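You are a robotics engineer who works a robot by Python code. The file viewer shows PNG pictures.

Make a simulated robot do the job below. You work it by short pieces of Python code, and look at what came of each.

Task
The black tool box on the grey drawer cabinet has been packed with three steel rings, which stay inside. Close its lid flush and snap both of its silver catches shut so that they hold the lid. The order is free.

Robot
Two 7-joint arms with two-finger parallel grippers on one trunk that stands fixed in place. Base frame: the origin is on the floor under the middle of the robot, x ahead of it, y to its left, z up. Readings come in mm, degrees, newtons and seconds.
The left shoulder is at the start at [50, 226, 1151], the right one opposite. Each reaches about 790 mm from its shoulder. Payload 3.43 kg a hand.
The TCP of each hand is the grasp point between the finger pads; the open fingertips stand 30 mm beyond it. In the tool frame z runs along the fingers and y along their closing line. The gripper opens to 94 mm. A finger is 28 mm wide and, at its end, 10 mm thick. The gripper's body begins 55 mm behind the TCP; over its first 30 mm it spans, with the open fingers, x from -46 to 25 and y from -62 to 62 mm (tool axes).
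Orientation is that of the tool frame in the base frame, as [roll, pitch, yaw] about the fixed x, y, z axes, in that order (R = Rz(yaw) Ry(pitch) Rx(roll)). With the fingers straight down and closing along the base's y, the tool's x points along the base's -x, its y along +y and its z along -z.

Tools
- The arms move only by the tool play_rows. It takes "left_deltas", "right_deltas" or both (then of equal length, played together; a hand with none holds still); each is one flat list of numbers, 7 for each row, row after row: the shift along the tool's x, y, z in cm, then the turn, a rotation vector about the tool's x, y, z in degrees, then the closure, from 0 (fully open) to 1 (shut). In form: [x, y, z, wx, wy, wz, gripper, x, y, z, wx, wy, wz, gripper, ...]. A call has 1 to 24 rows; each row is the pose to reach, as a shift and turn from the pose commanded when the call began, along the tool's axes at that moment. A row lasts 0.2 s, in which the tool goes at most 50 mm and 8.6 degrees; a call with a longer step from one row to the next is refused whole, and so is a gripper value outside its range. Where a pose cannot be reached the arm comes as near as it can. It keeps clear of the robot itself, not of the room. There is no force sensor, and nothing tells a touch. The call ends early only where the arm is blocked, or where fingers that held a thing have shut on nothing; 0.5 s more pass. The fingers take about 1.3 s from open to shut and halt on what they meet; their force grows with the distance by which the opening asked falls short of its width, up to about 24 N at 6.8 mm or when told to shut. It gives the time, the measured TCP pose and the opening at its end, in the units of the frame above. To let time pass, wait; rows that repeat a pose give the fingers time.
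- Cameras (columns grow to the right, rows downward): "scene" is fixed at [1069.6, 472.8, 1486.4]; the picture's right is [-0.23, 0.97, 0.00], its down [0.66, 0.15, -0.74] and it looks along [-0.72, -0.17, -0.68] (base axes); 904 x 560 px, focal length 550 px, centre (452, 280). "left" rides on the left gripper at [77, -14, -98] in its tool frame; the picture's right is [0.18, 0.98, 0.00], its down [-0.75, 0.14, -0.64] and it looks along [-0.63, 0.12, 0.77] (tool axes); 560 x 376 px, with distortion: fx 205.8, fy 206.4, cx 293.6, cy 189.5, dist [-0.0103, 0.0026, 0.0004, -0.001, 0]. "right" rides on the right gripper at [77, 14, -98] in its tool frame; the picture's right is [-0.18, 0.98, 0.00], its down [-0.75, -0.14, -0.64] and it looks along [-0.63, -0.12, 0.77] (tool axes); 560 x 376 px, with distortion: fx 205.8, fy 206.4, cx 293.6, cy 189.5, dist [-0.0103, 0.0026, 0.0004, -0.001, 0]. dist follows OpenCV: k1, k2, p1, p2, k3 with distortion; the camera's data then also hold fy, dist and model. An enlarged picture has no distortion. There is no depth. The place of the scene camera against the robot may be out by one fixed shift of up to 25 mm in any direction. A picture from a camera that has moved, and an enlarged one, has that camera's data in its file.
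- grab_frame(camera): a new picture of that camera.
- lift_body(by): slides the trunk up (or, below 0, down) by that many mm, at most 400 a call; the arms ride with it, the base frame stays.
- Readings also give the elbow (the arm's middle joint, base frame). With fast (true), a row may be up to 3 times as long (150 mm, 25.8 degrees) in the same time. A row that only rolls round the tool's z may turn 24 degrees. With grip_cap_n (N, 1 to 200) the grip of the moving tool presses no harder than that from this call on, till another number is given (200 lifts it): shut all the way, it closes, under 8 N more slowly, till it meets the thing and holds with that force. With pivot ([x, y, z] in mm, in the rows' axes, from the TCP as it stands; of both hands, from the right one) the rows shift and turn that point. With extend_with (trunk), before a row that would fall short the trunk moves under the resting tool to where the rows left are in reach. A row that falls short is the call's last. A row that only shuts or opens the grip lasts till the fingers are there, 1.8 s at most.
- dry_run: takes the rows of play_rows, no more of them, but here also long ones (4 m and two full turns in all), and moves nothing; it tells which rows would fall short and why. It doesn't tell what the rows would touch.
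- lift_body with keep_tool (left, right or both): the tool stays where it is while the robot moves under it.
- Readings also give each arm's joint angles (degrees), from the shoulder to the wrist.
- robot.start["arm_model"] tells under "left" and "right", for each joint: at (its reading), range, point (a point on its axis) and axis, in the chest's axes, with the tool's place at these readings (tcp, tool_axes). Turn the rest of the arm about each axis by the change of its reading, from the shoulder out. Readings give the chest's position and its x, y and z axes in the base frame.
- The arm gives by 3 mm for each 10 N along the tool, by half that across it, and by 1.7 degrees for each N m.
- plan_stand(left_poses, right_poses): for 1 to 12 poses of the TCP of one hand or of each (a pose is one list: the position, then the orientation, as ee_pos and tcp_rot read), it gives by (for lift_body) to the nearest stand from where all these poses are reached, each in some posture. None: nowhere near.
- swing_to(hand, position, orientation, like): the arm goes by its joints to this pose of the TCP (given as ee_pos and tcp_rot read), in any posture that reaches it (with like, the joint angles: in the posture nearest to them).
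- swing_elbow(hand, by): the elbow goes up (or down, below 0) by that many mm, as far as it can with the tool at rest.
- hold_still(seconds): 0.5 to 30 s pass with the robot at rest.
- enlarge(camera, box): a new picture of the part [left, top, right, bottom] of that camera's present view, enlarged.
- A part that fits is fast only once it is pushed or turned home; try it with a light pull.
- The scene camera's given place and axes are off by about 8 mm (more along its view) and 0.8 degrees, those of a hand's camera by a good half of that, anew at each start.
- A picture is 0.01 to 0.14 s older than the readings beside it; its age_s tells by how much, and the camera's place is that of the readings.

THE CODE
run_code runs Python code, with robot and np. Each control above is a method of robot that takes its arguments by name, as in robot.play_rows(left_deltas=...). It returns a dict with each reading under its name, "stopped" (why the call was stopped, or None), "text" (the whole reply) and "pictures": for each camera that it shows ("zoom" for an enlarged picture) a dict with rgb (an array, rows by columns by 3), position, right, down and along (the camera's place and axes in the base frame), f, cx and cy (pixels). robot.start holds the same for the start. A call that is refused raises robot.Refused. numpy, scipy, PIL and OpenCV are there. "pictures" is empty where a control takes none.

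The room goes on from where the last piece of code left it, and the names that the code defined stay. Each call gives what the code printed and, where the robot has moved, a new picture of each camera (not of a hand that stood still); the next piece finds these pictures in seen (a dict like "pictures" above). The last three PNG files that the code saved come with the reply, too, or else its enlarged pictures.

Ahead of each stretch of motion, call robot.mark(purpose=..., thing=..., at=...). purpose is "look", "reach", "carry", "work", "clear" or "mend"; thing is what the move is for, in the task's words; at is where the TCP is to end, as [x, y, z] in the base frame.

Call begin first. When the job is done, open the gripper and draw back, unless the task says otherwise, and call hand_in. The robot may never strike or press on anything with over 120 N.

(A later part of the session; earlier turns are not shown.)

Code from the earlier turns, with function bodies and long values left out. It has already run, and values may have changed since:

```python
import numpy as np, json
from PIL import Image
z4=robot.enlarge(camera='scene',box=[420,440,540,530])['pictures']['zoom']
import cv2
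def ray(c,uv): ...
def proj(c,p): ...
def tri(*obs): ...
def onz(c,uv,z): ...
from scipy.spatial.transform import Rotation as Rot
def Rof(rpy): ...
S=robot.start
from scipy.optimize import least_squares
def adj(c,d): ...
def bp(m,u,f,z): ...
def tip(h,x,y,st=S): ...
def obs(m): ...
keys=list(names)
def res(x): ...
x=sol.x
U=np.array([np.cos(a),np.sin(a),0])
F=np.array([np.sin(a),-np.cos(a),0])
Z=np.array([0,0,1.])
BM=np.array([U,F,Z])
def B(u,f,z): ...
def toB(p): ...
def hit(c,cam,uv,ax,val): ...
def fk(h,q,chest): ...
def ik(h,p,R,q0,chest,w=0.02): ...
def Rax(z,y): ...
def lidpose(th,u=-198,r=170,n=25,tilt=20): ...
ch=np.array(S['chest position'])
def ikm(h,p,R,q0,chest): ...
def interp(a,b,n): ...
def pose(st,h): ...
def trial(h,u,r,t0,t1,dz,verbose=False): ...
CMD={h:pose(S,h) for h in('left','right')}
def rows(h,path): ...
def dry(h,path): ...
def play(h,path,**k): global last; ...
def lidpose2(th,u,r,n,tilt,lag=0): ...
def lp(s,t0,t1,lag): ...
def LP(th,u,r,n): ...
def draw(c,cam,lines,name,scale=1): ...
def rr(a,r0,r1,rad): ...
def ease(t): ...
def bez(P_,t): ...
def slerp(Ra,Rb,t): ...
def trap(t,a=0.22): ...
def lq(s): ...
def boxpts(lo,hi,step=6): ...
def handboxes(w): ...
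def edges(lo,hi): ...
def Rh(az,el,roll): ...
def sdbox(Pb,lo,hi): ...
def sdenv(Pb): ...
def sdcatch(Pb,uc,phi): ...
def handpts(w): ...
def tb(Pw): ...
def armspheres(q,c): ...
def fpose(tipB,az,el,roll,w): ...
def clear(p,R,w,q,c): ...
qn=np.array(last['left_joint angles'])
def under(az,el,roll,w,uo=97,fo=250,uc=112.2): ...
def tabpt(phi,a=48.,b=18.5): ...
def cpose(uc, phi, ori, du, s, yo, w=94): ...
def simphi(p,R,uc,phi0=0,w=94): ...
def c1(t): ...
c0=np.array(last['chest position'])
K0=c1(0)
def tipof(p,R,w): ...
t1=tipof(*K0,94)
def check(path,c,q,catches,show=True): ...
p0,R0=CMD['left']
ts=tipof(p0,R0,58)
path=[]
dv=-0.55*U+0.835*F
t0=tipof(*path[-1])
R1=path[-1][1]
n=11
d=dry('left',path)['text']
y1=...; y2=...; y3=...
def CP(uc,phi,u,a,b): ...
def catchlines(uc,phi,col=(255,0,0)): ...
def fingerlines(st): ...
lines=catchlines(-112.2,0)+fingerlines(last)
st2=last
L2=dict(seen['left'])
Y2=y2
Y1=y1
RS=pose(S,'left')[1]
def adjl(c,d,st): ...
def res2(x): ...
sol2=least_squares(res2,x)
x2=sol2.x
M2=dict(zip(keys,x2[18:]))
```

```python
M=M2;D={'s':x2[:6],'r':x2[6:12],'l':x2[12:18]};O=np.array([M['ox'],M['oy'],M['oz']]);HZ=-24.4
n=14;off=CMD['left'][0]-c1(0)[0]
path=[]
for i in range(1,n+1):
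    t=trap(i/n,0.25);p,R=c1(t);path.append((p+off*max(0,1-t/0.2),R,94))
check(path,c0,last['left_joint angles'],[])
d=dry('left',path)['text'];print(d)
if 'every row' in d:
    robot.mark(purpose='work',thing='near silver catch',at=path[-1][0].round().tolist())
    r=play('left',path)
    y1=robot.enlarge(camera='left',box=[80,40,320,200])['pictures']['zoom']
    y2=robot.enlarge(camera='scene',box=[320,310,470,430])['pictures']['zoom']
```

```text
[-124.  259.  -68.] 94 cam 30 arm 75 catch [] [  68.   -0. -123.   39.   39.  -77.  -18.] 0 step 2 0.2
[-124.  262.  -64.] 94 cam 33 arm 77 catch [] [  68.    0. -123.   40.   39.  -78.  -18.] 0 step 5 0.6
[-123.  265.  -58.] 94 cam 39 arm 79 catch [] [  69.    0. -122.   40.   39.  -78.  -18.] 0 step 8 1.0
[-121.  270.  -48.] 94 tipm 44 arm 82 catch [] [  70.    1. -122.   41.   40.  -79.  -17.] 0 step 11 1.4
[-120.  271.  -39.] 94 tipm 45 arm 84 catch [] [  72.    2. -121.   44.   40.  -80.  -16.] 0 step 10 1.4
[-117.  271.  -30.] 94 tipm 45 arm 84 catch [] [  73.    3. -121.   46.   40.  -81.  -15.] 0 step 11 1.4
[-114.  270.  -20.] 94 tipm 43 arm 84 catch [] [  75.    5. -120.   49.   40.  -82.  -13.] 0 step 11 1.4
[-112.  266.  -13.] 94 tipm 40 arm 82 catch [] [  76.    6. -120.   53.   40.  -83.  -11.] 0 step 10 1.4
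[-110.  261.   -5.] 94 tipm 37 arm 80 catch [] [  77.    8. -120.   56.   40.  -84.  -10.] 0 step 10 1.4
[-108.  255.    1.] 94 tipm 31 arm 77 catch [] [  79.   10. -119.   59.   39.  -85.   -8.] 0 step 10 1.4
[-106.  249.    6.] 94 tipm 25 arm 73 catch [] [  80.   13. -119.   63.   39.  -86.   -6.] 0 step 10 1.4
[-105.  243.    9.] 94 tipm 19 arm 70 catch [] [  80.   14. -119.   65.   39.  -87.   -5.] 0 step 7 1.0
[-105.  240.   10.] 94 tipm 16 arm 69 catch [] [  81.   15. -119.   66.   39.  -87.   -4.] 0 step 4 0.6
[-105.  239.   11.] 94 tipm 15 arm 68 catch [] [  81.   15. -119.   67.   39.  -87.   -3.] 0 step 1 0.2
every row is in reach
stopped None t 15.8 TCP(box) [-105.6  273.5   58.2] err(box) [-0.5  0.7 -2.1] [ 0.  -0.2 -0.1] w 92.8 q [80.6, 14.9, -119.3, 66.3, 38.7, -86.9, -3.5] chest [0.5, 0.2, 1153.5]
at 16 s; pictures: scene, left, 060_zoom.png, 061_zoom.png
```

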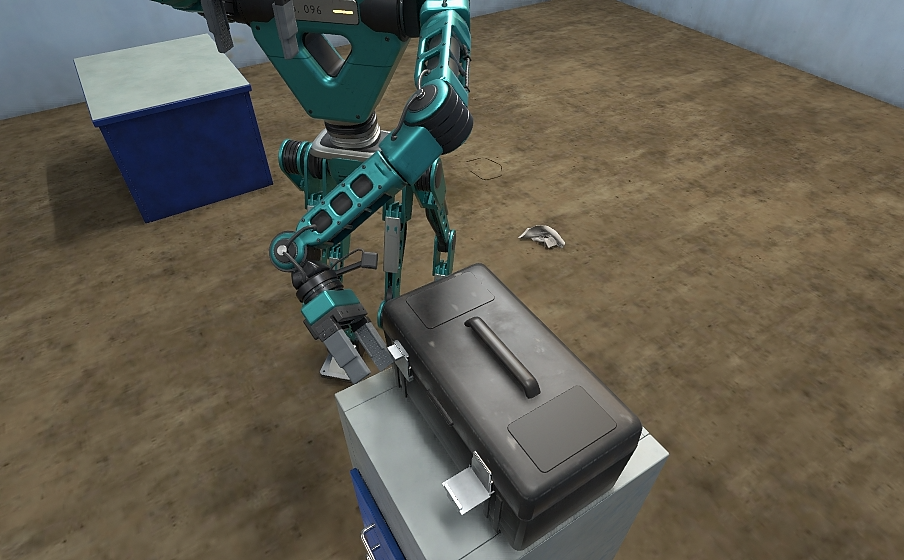

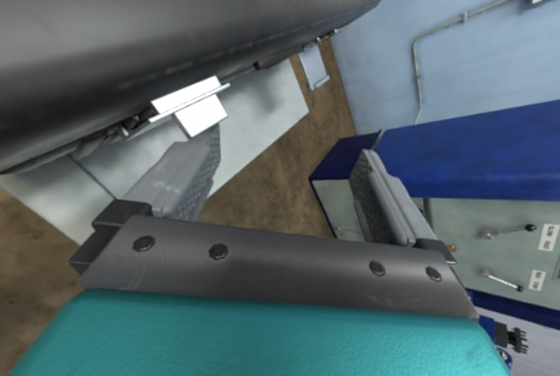

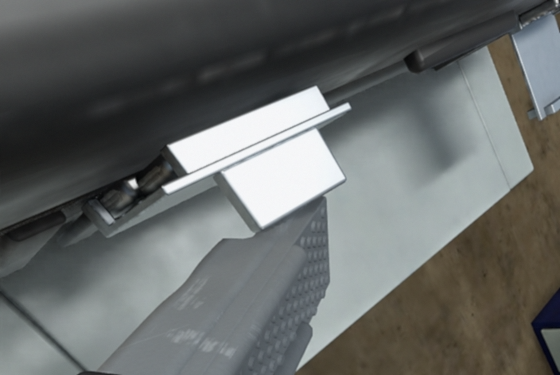

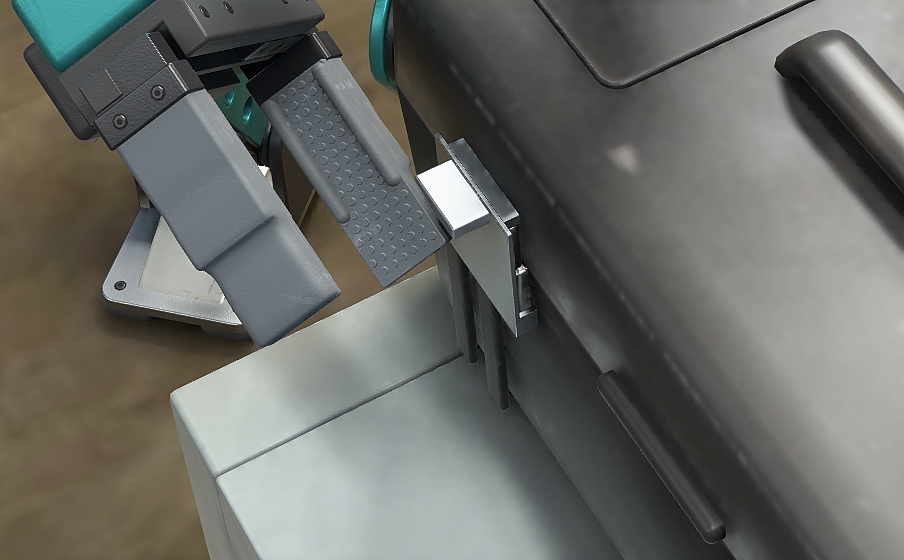

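```python
y4=robot.enlarge(camera='scene',box=[350,330,450,410])['pictures']['zoom']
y5=robot.enlarge(camera='left',box=[105,60,245,155])['pictures']['zoom']
st3=last
lines=catchlines(-112.2,90)
draw(y4,'s',lines,'a.png',1.5);draw(adjl(y5,D['l'],last),None,lines+fingerlines(last),'b.png',2.4)
Image.fromarray(y4['rgb'][60:420,330:620]).resize((870,1080),Image.LANCZOS).save('c.png')
cl=adjl(y1,D['l'],last);cs=adj(y2,D['s'])
for nm,a_,b_ in [('plate near top',(164,190),(436,134)),('plate far top',(350,106),(511,232)),('tab near',(261,229),(417,177)),('tab far',(346,178),(452,229)),('hook far',(316,86),(519,215)),('hook near',(167,148),(463,138))]:
    p,e=tri((cl,a_),(cs,b_));print(nm,toB(p).round(1),e)
```

```text
plate near top [-138.4  216.5   27.4] [0.4, 0.4]
plate far top [-87.1 216.1  28.4] [0.4, 0.4]
tab near [-125.9  230.8   26.3] [0.1, 0.1]
tab far [-99.2 230.9  27.3] [0.4, 0.4]
hook far [-92.8 209.6  27.2] [0.1, 0.1]
hook near [-132.4  209.7   26.8] [0.0, 0.0]
at 16 s; pictures: a.png, b.png, c.png
```

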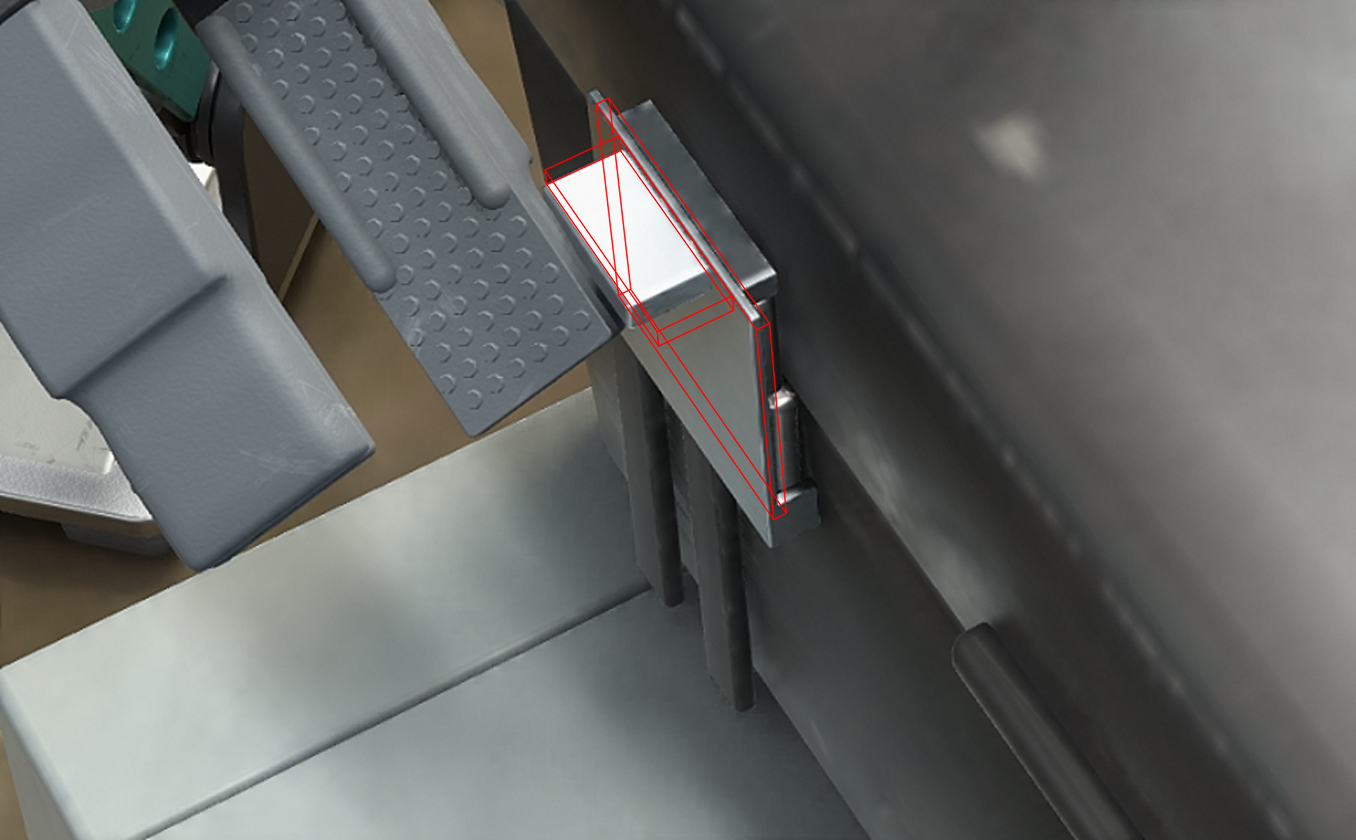

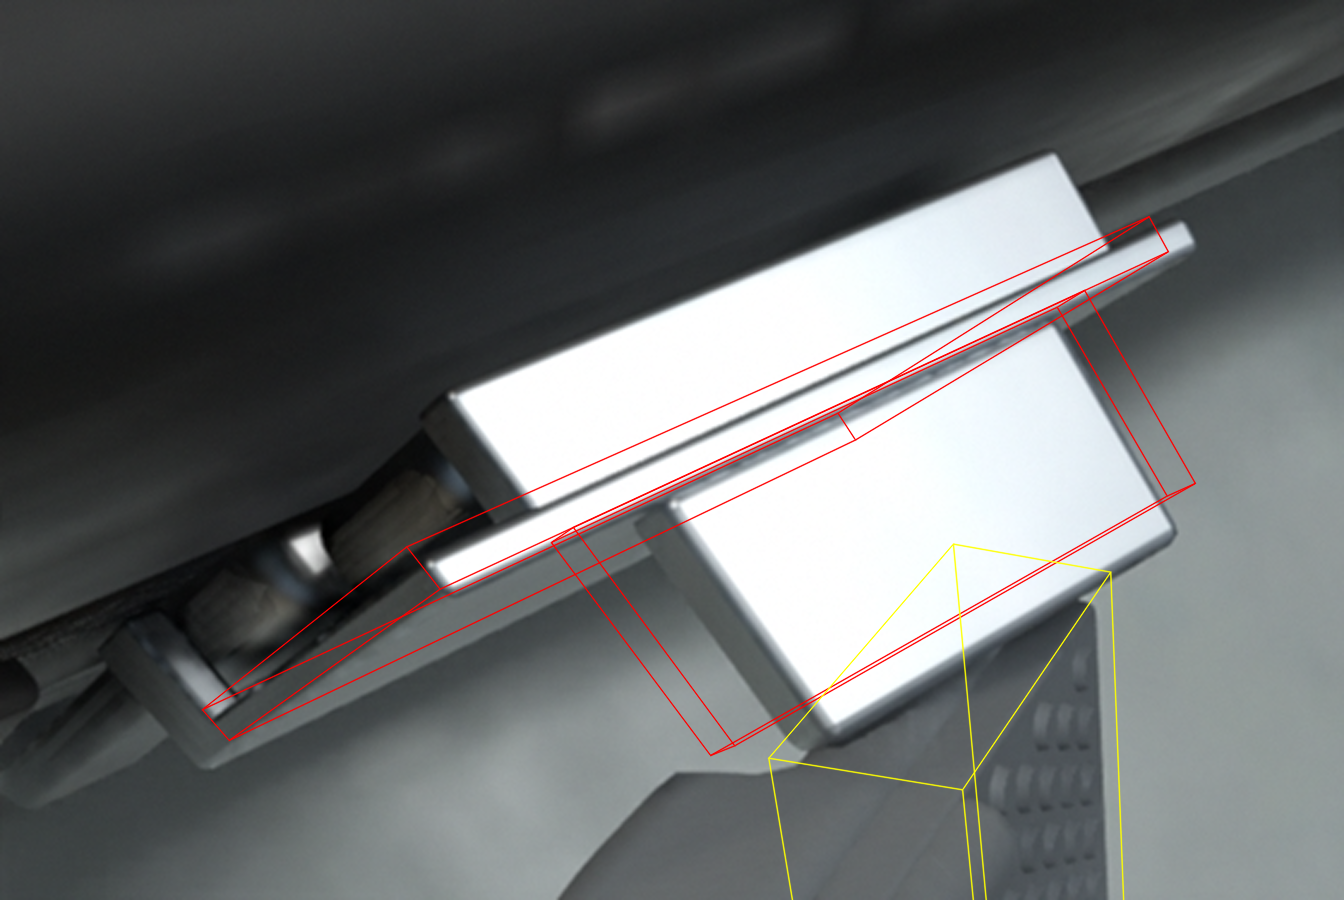

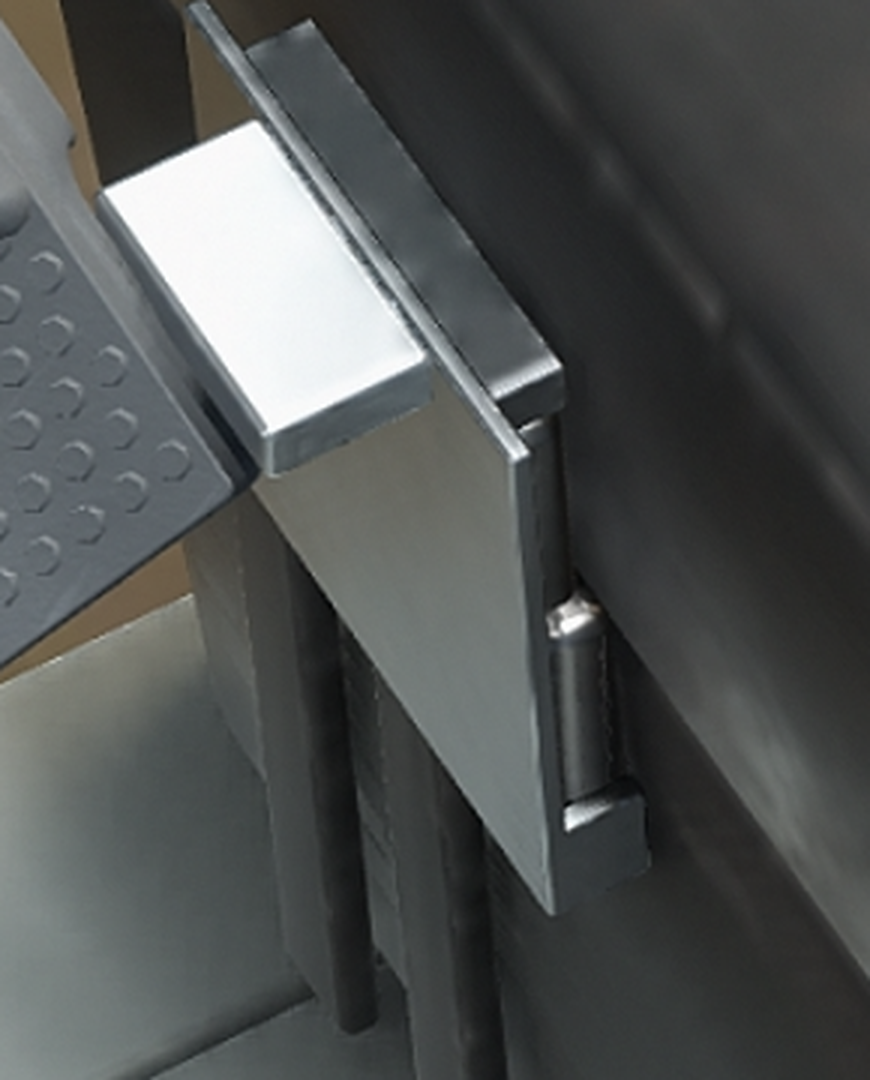

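```python
print('plate outer edge bottom/top',hit(y4,'s',(772/1.5,546/1.5),0,-87),hit(y4,'s',(753/1.5,322/1.5),0,-87))
p,R=CMD['left'];path=[(p-F*d_+Z*d_*0.35,R,94) for d_ in (1.5,3)]
robot.mark(purpose='work',thing='near silver catch',at=path[-1][0].round().tolist())
r=play('left',path)
y6=robot.enlarge(camera='scene',box=[350,330,450,410])['pictures']['zoom']
y7=robot.enlarge(camera='left',box=[105,60,245,155])['pictures']['zoom']
Image.fromarray(np.hstack([y4['rgb'][40:420,330:620],y6['rgb'][40:420,330:620]])).resize((1450,950),Image.LANCZOS).save('c.png')
Image.fromarray(y7['rgb']).resize((1120,750),Image.LANCZOS).save('b.png')
def shift(a,b,box):
    l,t,r_,b_=box;A=cv2.cvtColor(np.ascontiguousarray(a['rgb']),cv2.COLOR_RGB2GRAY);Bq=cv2.cvtColor(np.ascontiguousarray(b['rgb']),cv2.COLOR_RGB2GRAY)
    m=cv2.matchTemplate(Bq[t-25:b_+25,l-25:r_+25],A[t:b_,l:r_],cv2.TM_CCOEFF_NORMED);_,v,_,xy=cv2.minMaxLoc(m);return np.array(xy)-25,round(v,2)
print('tab',shift(y4,y6,(400,100,520,220)),'ear',shift(y4,y6,(500,320,560,380)),'lip',shift(y4,y6,(620,400,700,480)))
```

```text
plate outer edge bottom/top [-87.  217.  -28.1] [-87.  216.7  26.8]
stopped None t 16.4 TCP(box) [-106.   273.1   60.1] err(box) [-0.8  3.4 -1.2] [-0.8 -0.2 -0.1] w 92.8 q [80.8, 15.6, -119.3, 67.7, 38.3, -87.1, -2.6] chest [0.5, 0.1, 1153.6]
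tab (array([ 4, -6]), 0.99) ear (array([ 4, -6]), 0.96) lip (array([ 3, -5]), 0.99)
at 16 s; pictures: scene, c.png, b.png
```

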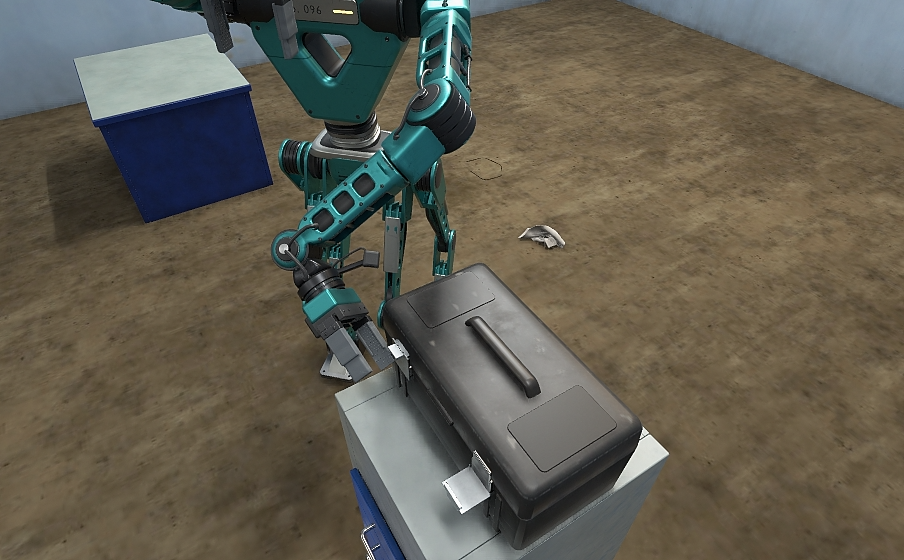

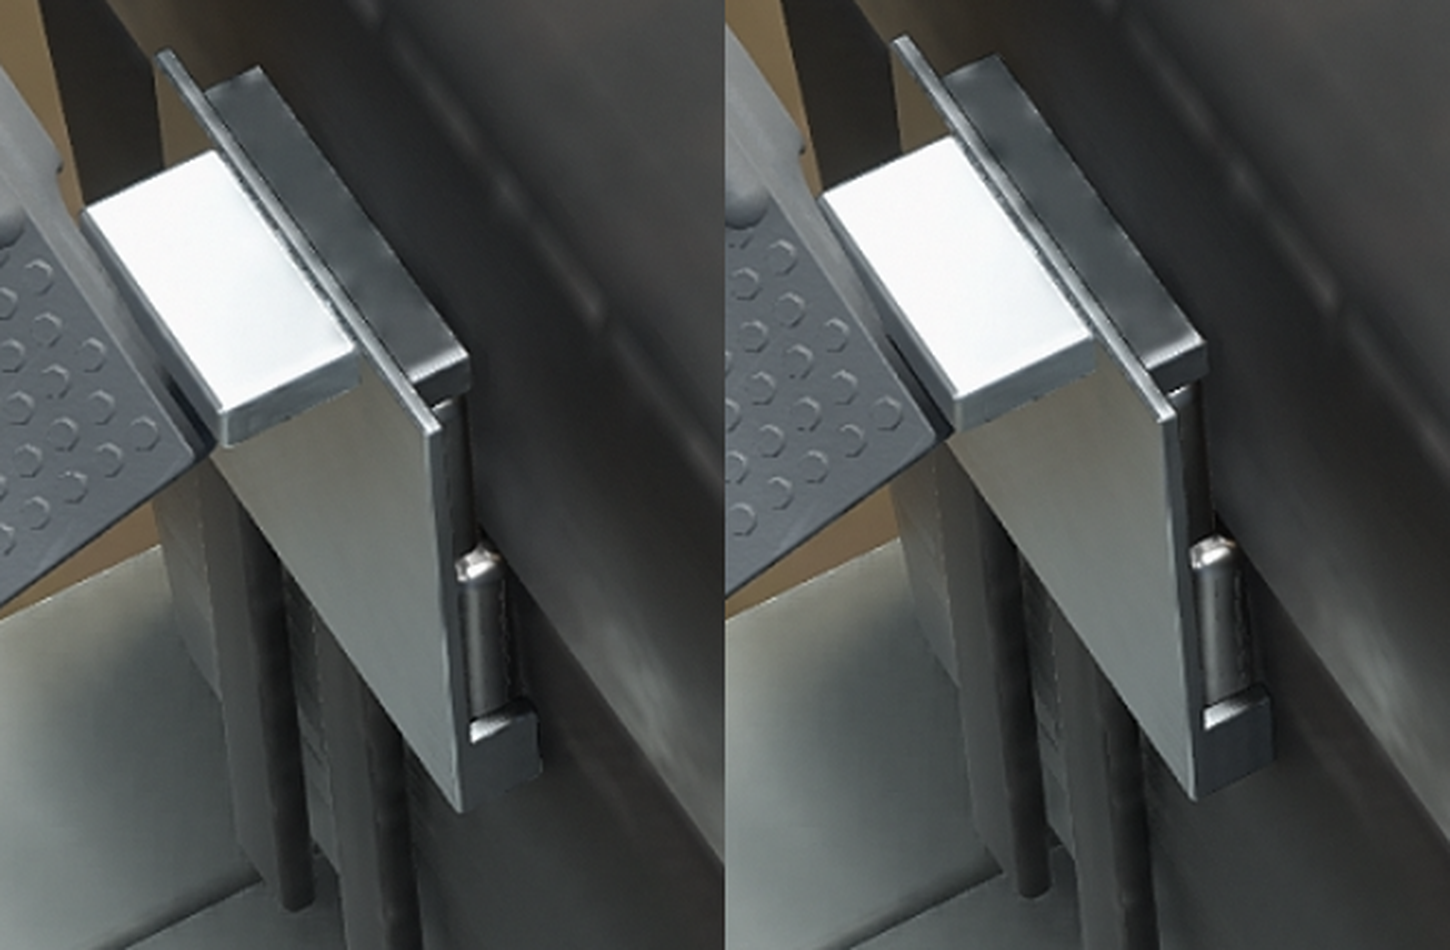

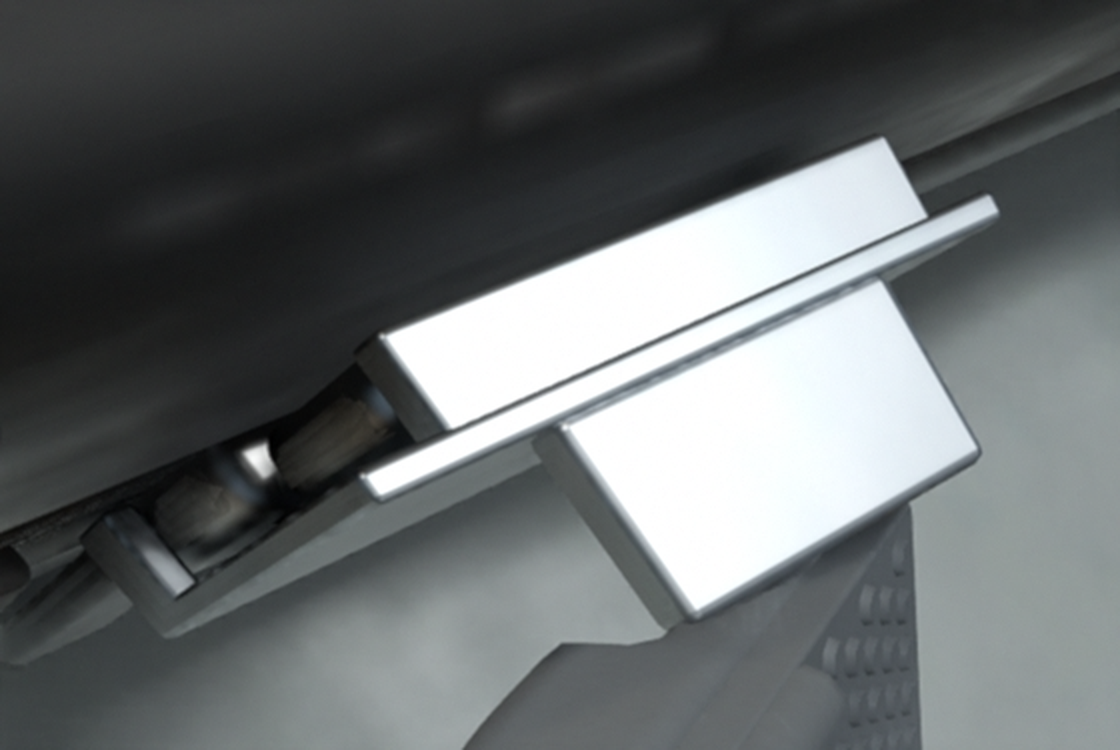

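```python
HF,HZ=209.7,-23.3
def sdcatch(Pb,uc,phi):
    t=np.radians(phi);f=Pb[:,1]-HF;z=Pb[:,2]-HZ
    Q=np.c_[Pb[:,0]-uc,f*np.cos(t)+z*np.sin(t),f*np.sin(t)-z*np.cos(t)]
    return np.min([sdbox(Q,[-25.6,-4,5],[25.6,50.3,7]),sdbox(Q,[-14,44.5,5],[14,50,21.2]),sdbox(Q,[-20,45.5,-1],[20,50.3,5])],0)
def cpose(uc,phi,ori,du,s,yo,w=94):
    R=Rh(*ori);f,z=tabpt(phi,46.5,20.5)
    return B(uc-14+du,f,z)-R@[14,-w/2-10+yo,30-s],R
for phi,s_,yo in [(-5,7,5),(25,10,3),(60,13,0),(92,15,0)]:
    out=[]
    for az in (-5,0,4,8,12,16):
      for el in (28,32,36,40,44,48):
        for roll in (35,50,65,80):
          p,R=cpose(112.2,phi,(az,el,roll),0,s_,yo);W=p-190*R[:,2]
          sh=ch+[50,225.6,-177];dist=np.linalg.norm(W-sh)
          if dist>595: continue
          d=clear(p,R,94,None,None)
          C=np.array([sh+(W-sh)*t for t in np.linspace(.4,1,20)]);d['line']=float(sdenv(tb(C)).min()-42)
          k=min(d,key=d.get);G=tb(p+np.vstack(list(handpts(94).values()))@R.T)
          out.append((round(d[k]),k,az,el,roll,round(dist),round(d['line']),round(float(sdcatch(G,112.2,max(phi,0)).min()),1)))
    print('phi',phi)
    for o in sorted(out,key=lambda o:-o[0])[:9]:print('  ',o)
```

```text
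phi -5
   (16, 'teal', 8, 36, 50, 594, 19, 0.1)
   (15, 'shm', 12, 40, 65, 589, 17, 1.1)
   (14, 'teal', 12, 44, 80, 590, 18, 2.3)
   (13, 'rail', 12, 40, 50, 593, 26, 0.2)
   (11, 'line', 8, 40, 80, 593, 11, 2.2)
   (11, 'rail', 12, 36, 50, 586, 16, 0.1)
   (11, 'cam', 12, 40, 35, 595, 33, -0.5)
   (11, 'teal', 16, 44, 65, 589, 25, 1.2)
   (10, 'line', 8, 36, 65, 592, 10, 1.0)
phi 25
   (28, 'cam', 4, 28, 35, 594, 31, -1.0)
   (27, 'shm', 8, 32, 50, 592, 31, -0.6)
   (25, 'teal', 8, 32, 35, 592, 39, -0.9)
   (25, 'shm', 12, 40, 65, 593, 39, -0.2)
   (24, 'rail', 8, 28, 35, 585, 29, -0.9)
   (24, 'shm', 12, 44, 80, 594, 39, -0.1)
   (24, 'shm', 16, 44, 65, 593, 47, -0.1)
   (23, 'teal', 12, 36, 50, 590, 39, -0.6)
   (23, 'shm', 12, 36, 65, 586, 30, -0.2)
phi 60
   (31, 'shm', 4, 28, 65, 590, 36, -0.4)
   (31, 'shm', 4, 32, 65, 594, 46, -0.4)
   (30, 'rail', 4, 28, 50, 590, 46, -0.4)
   (28, 'shm', 4, 32, 80, 590, 36, -0.4)
   (28, 'shm', 4, 36, 80, 595, 45, -0.4)
   (28, 'rail', 8, 36, 50, 593, 64, -0.3)
   (28, 'shm', 8, 36, 65, 590, 54, -0.3)
   (27, 'teal', 4, 28, 35, 588, 54, -0.4)
   (27, 'rail', 8, 28, 65, 579, 34, -0.4)
phi 92
   (15, 'shm', 0, 28, 35, 584, 67, -0.7)
   (15, 'shm', 0, 32, 35, 590, 77, -0.7)
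   (14, 'shm', 0, 28, 50, 586, 58, -0.7)
   (14, 'shm', 0, 28, 65, 585, 48, -0.7)
   (14, 'shm', 0, 32, 50, 591, 68, -0.7)
   (14, 'shm', 0, 32, 65, 590, 58, -0.7)
   (13, 'shm', 0, 28, 80, 582, 37, -0.7)
   (13, 'shm', 0, 32, 80, 586, 47, -0.7)
   (13, 'shm', 0, 36, 80, 590, 57, -0.7)
at 16 s; pictures: none, as the robot has not moved
```

```python
p0,R0=CMD['left'];ts=tipof(p0,R0,94);te=B(-5,270,-25);Re=Rh(11,38,58);n=8;path=[]
for i in range(1,n+1):
    s=ease(i/n);R=slerp(R0,Re,ease((i-1)/(n-1)))
    tp=bez([ts,ts+45*F,te-60*U+15*Z,te],s);path.append((tp-R@[0,-52,30],R,94))
check(path,c0,last['left_joint angles'],[(-112.2,90),(112.2,0)])
d=dry('left',path)['text'];print(d,last['trunk travel left (down, up)'])
def rpy(R): return Rot.from_matrix(R).as_euler('xyz',degrees=True).tolist()
K=[cpose(112.2,-5,(11,38,58),0,7,5),cpose(112.2,25,(9,33,52),0,10,3),cpose(112.2,60,(5,29,45),0,13,0),cpose(112.2,92,(0,28,38),3,15,0)]
print(robot.plan_stand(left_poses=[p.tolist()+rpy(R) for p,R in K])['text'])
if 'every row' in d:
    robot.mark(purpose='reach',thing='far silver catch',at=K[0][0].round().tolist())
    r=play('left',path)
    r=robot.lift_body(by=-176,keep_tool='left');last=r;print(r['text'])
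    print('drift',BM@(pose(r,'left')[0]-CMD['left'][0]),'elbow',toB(r['left_elbow']))
    y8=robot.enlarge(camera='scene',box=[350,330,450,410])['pictures']['zoom']
    y9=robot.enlarge(camera='scene',box=[420,440,540,530])['pictures']['zoom']
    print('far catch shift px',shift(z4,y9,(200,240,380,480)))
```

```text
[-105.  241.   12.] 94 tipm 17 arm 70 catch [-2, 182] [  81.   15. -119.   66.   39.  -87.   -4.] 0 step 5 0.0
[-102.  252.   10.] 94 tipm 28 arm 77 catch [8, 182] [  80.   13. -119.   63.   39.  -85.   -6.] 0 step 12 1.7
[-94. 263.   6.] 94 shm 38 arm 80 catch [17, 178] [  80.   12. -120.   60.   39.  -81.  -11.] 0 step 15 4.9
[-77. 270.  -1.] 94 rail 43 arm 76 catch [22, 162] [  80.   12. -121.   57.   39.  -74.  -18.] 0 step 19 7.1
[-54. 271. -10.] 94 rail 39 arm 67 catch [21, 136] [  79.   13. -122.   54.   39.  -66.  -25.] 0 step 23 7.9
[-30. 270. -18.] 94 rail 34 arm 58 catch [19, 110] [  78.   14. -123.   50.   39.  -58.  -33.] 0 step 23 7.1
[-12. 270. -23.] 94 shm 30 arm 52 catch [24, 91] [  77.   14. -123.   45.   41.  -51.  -40.] 0 step 17 4.9
[ -5. 270. -25.] 94 shm 29 arm 50 catch [23, 84] [  77.   14. -123.   44.   42.  -49.  -43.] 0 step 6 1.7
every row is in reach [-181.0, 86.0]
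by: None
stopped None t 18.2 TCP(box) [-20.4 312.1  14.5] err(box) [-0.5  0.1 -0.7] [-0.1  0.1  0. ] w 92.6 q [76.1, 14.4, -120.9, 43.2, 40.8, -49.3, -43.7] chest [0.1, 0.3, 1153.6]
t: 21.3
left_ee_pos: [691.1, 268.5, 798.0]
left_tcp_rot: [145.6, -41.8, 79.7]
left_gripper_width: 92.6
left_joint angles: [98.4, 24.6, -119.1, 66.3, 51.6, -62.9, -53.0]
left_elbow: [333.2, 336.4, 1010.2]
right_ee_pos: [347.0, 18.2, 1025.8]
right_tcp_rot: [180.0, 0.0, 180.0]
right_gripper_width: 94.0
right_joint angles: [115.3, 9.6, -73.7, 90.0, 116.4, -108.8, 88.5]
right_elbow: [319.0, -255.9, 1111.5]
trunk travel left (down, up): [-5.0, 262.0]
chest position: [0.2, -0.2, 977.7]
chest axes: [[1.0, 0.0, -0.0001], [0.0, 1.0, 0.0], [0.0001, 0.0, 1.0]]
drift [-0.812  0.464 -0.805] elbow [-226.245   11.668  226.579]
far catch shift px (array([-2, -4]), 0.95)
at 21 s; pictures: scene, right, left, 073_zoom.png, 074_zoom.png
```

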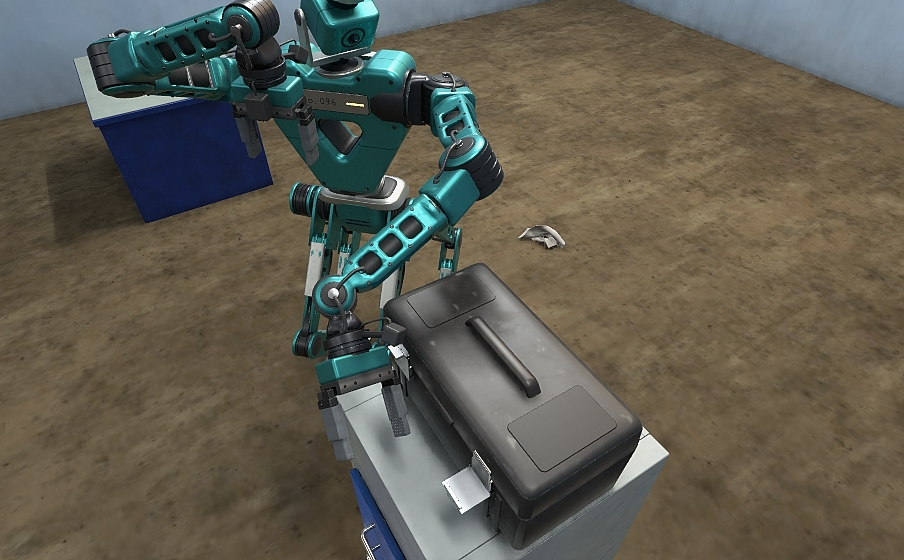

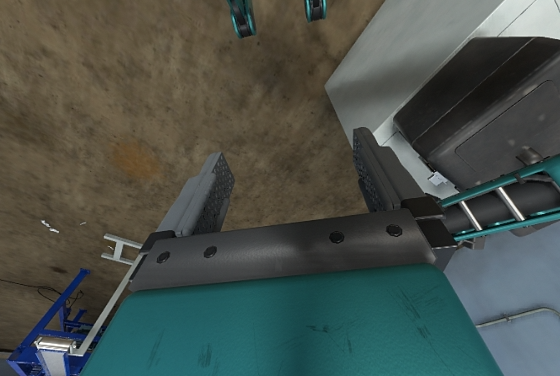

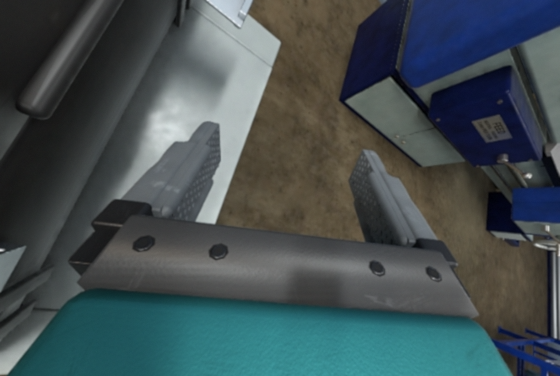

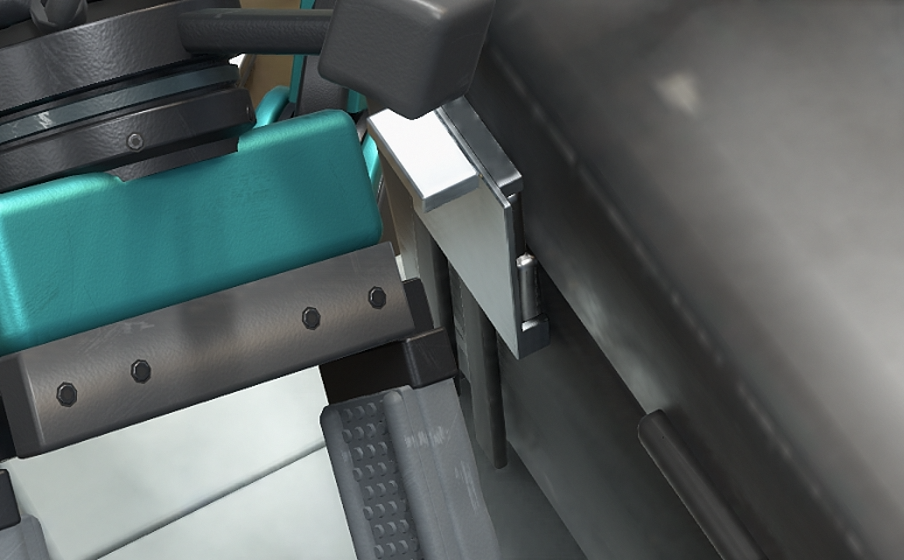

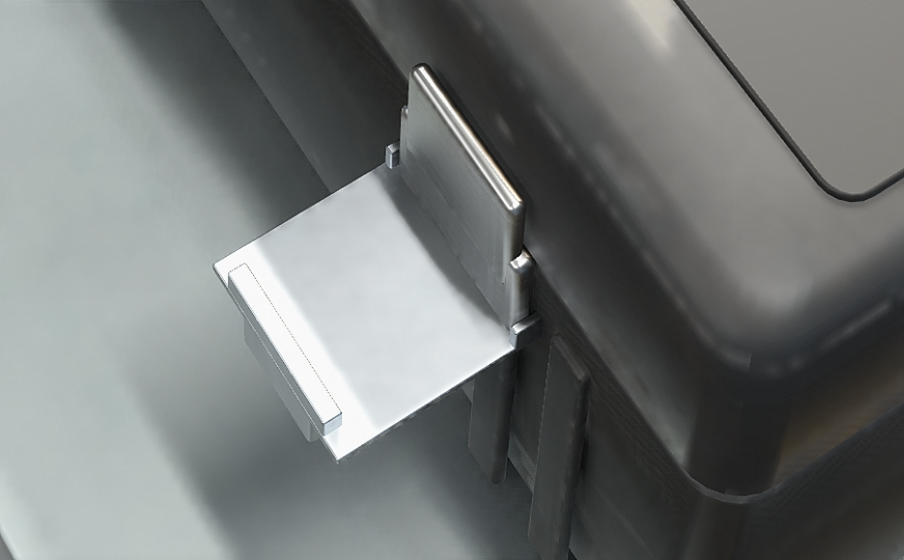

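```python
c1_=np.array(last['chest position']);sh=c1_+[50,225.6,0];UC=111.2
def c2(phi):
    xs=[-6,25,60,92];f=lambda v:float(np.interp(phi,xs,v))
    return cpose(UC,phi,(f([11,9,5,0]),f([38,33,29,28]),f([58,52,45,38])),f([0,0,0,3]),f([7,10,13,15]),f([5,3,0,0]))
p0,R0=CMD['left']
path=[(p,R,94) for p,R in interp(CMD['left'],c2(-6),12)]+[(*c2(ph),94) for ph in np.linspace(3,92,12)]
print([round(np.linalg.norm(p-190*R[:,2]-sh)) for p,R,w in path])
print(dry('left',path)['text'])
```

```text
[527, 533, 538, 543, 549, 555, 560, 566, 572, 578, 584, 590, 591, 592, 592, 592, 592, 591, 591, 589, 589, 589, 588, 587]
every row is in reach
at 21 s; pictures: scene
```

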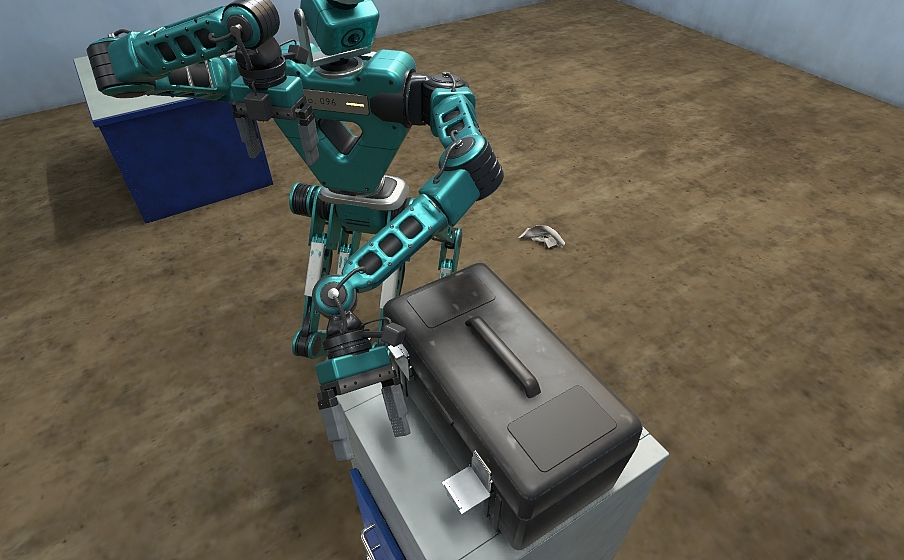

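```python
ts=tipof(p0,R0,94);Kp=c2(-7);te=tipof(*Kp,94);n=9;pathB=[]
for i in range(1,n+1):
    s=ease(i/n);tp=bez([ts,ts+45*U-8*Z,te-35*U+6*Z,te],s);pathB.append((tp-Kp[1]@[0,-52,30],Kp[1],94))
pathC=[(*c2(-7+99*trap(i/14,0.25)),94) for i in range(1,15)]
check(pathB+pathC,c1_,last['left_joint angles'],[(-112.2,90),(UC,0)])
ph=0;o=[]
for p,R,w in pathC: ph=simphi(p,R,UC,ph);o.append(float(ph))
print(o);print(dry('left',pathB+pathC)['text'])
```

```text
[ -1. 270. -26.] 94 shm 28 arm 49 catch [24, 79] [  98.   25. -119.   65.   52.  -62.  -54.] 0 step 4 0.0
[ 10. 270. -28.] 94 shm 27 arm 48 catch [25, 68] [  97.   24. -119.   62.   52.  -60.  -56.] 0 step 11 0.0
[ 25. 268. -33.] 94 shm 25 arm 44 catch [24, 53] [  96.   24. -119.   58.   53.  -58.  -58.] 0 step 16 0.0
[ 40. 266. -41.] 94 shm 21 arm 40 catch [25, 36] [  94.   23. -119.   53.   54.  -55.  -60.] 0 step 18 0.0
[ 56. 264. -49.] 94 shm 18 arm 34 catch [34, 22] [  92.   22. -118.   48.   55.  -52.  -63.] 0 step 18 0.0
[ 70. 262. -56.] 94 rail 16 arm 27 catch [44, 15] [  90.   20. -118.   42.   56.  -49.  -67.] 0 step 16 0.0
[ 82. 261. -60.] 94 rail 14 arm 23 catch [52, 7] [  88.   19. -117.   36.   58.  -47.  -71.] 0 step 13 0.0
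[ 91. 260. -62.] 94 rail 13 arm 20 catch [59, 3] [  87.   17. -116.   30.   60.  -45.  -75.] 0 step 9 0.0
[ 94. 260. -63.] 94 rail 12 arm 19 catch [62, 2] [  86.   16. -115.   28.   61.  -44.  -76.] 0 step 3 0.0
[ 94. 261. -62.] 94 rail 13 arm 20 catch [62, 1] [  86.   16. -115.   28.   61.  -44.  -77.] 0 step 1 0.1
[ 95. 263. -59.] 94 rail 16 arm 22 catch [64, 0] [  86.   15. -115.   27.   61.  -45.  -75.] 0 step 4 1.2
[ 96. 266. -53.] 94 rail 20 arm 25 catch [66, -2] [  86.   15. -116.   26.   60.  -45.  -73.] 0 step 7 1.9
[ 97. 269. -46.] 94 shm 23 arm 30 catch [68, -2] [  87.   14. -116.   25.   59.  -45.  -70.] 0 step 9 2.6
[ 98. 271. -37.] 94 shm 25 arm 35 catch [70, -2] [  87.   14. -117.   26.   57.  -46.  -66.] 0 step 10 2.7
[100. 271. -28.] 94 shm 28 arm 41 catch [73, 0] [  88.   14. -117.   26.   56.  -46.  -64.] 0 step 10 2.8
[101. 270. -20.] 94 shm 29 arm 47 catch [75, 4] [  89.   14. -117.   26.   55.  -47.  -60.] 0 step 10 2.8
[103. 268. -12.] 94 teal 29 arm 52 catch [77, 8] [  90.   14. -118.   27.   54.  -49.  -57.] 0 step 10 2.8
[105. 264.  -4.] 94 rail 28 arm 53 catch [79, 11] [  91.   15. -118.   29.   53.  -50.  -53.] 0 step 10 2.8
[107. 259.   2.] 94 rail 24 arm 54 catch [81, 14] [  91.   15. -118.   29.   53.  -51.  -51.] 0 step 11 3.1
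[109. 252.   7.] 94 rail 20 arm 55 catch [83, 18] [  92.   16. -118.   30.   52.  -53.  -48.] 0 step 10 3.0
[110. 247.  11.] 94 rail 18 arm 54 catch [84, 22] [  93.   17. -118.   30.   52.  -54.  -46.] 0 step 8 2.2
[111. 244.  12.] 94 shm 16 arm 54 catch [85, 24] [  93.   17. -118.   31.   52.  -54.  -45.] 0 step 5 1.3
[111. 243.  13.] 94 shm 15 arm 54 catch [85, 24] [  93.   17. -118.   31.   52.  -54.  -45.] 0 step 2 0.4
[0.0, 3.0, 8.0, 17.5, 25.5, 35.0, 44.0, 53.5, 62.5, 72.5, 81.5, 88.0, 92.0, 93.5]
every row is in reach
at 21 s; pictures: scene
```

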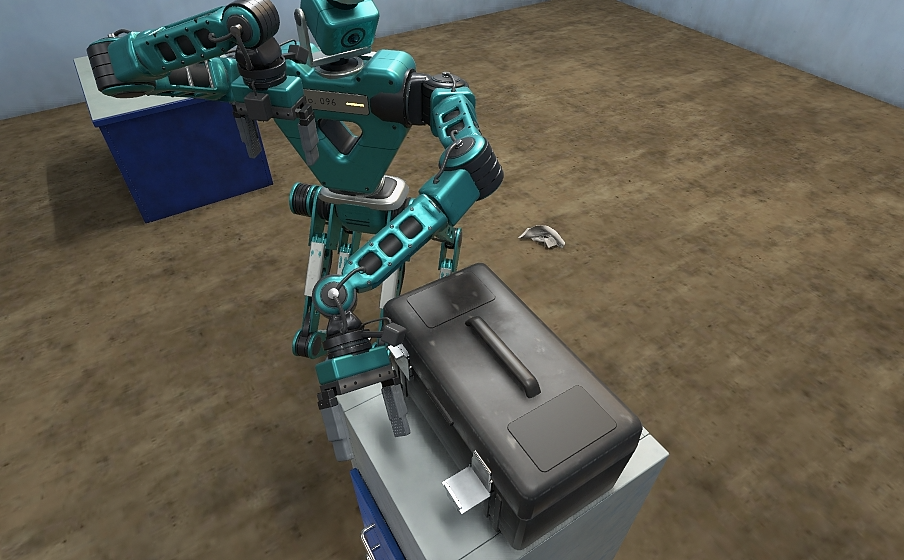

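```python
robot.mark(purpose='reach',thing='far silver catch',at=pathB[-1][0].round().tolist())
r=play('left',pathB)
ya=robot.enlarge(camera='scene',box=[390,410,550,530])['pictures']['zoom']
yb=robot.enlarge(camera='left',box=[80,20,320,200])['pictures']['zoom']
```

```text
stopped None t 23.3 TCP(box) [ 79.1 303.  -23.4] err(box) [-0.   0.7 -0.6] [-0.2 -0.   0.2] w 92.6 q [85.6, 15.9, -113.8, 27.4, 60.1, -44.6, -76.6] chest [0.2, -0.2, 977.9]
at 23 s; pictures: scene, left, 081_zoom.png, 082_zoom.png
```

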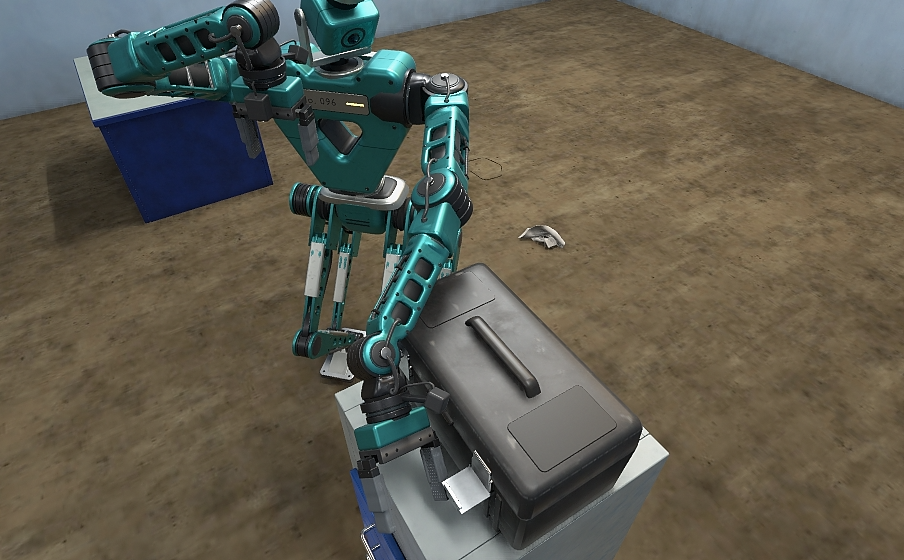

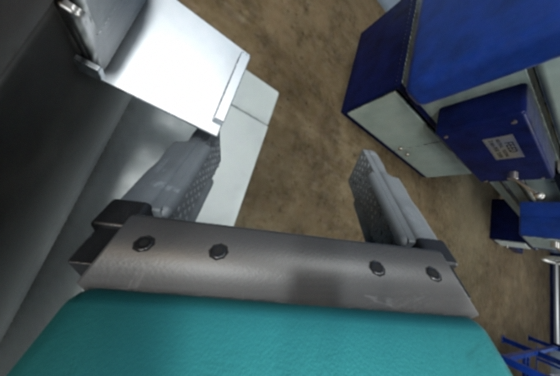

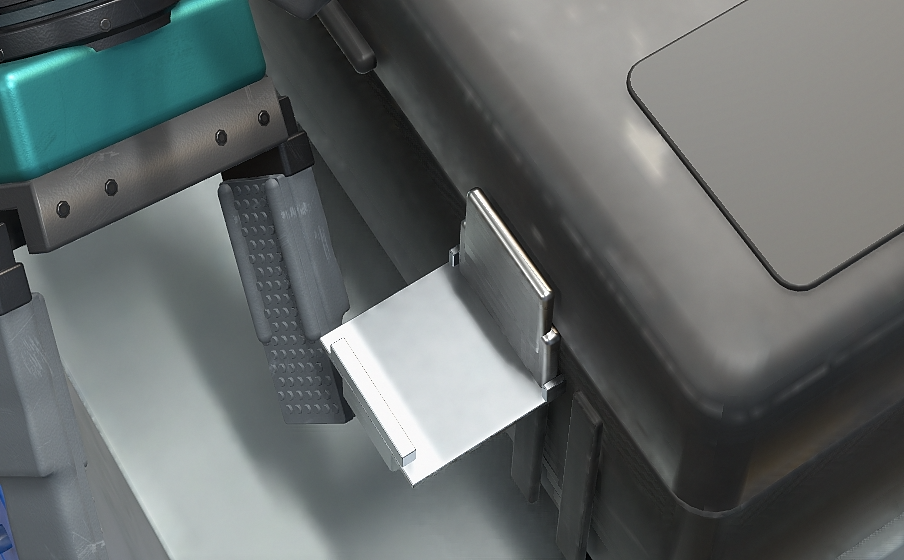

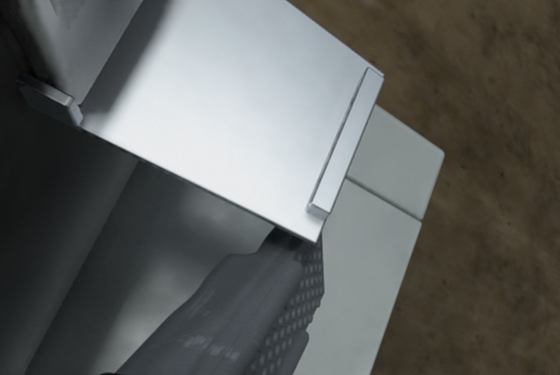

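```python
cl=adjl(yb,D['l'],last);cs=adj(ya,D['s'])
pa,e=tri((cl,(315,242)),(cs,(320,339)));pb,e2=tri((cl,(384,74)),(cs,(413,485)));print(toB(pa),e,toB(pb),e2)
dlt=toB(pa)-np.array([UC-25.6,260,-28.3]);print(dlt)
pathC=[(*c2(-7+102*trap(i/15,0.25)),94) for i in range(1,16)]
d=dry('left',pathC)['text'];print(d)
if 'every row' in d and np.abs(dlt).max()<3:
    robot.mark(purpose='work',thing='far silver catch',at=pathC[-1][0].round().tolist())
    r=play('left',pathC)
    yc=robot.enlarge(camera='scene',box=[420,430,540,520])['pictures']['zoom']
    yd=robot.enlarge(camera='left',box=[105,60,245,155])['pictures']['zoom']
```

```text
[ 85.003 258.949 -29.821] [0.6, 0.6] [136.339 259.305 -29.121] [0.4, 0.4]
[-0.597 -1.051 -1.521]
every row is in reach
stopped None t 26.6 TCP(box) [104.5 275.3  63.4] err(box) [ 0.5  3.1 -0.5] [-0.3 -0.   0.1] w 92.5 q [93.2, 17.6, -118.3, 31.3, 51.8, -54.3, -44.0] chest [0.4, -0.3, 977.9]
at 27 s; pictures: scene, left, 086_zoom.png, 087_zoom.png
```

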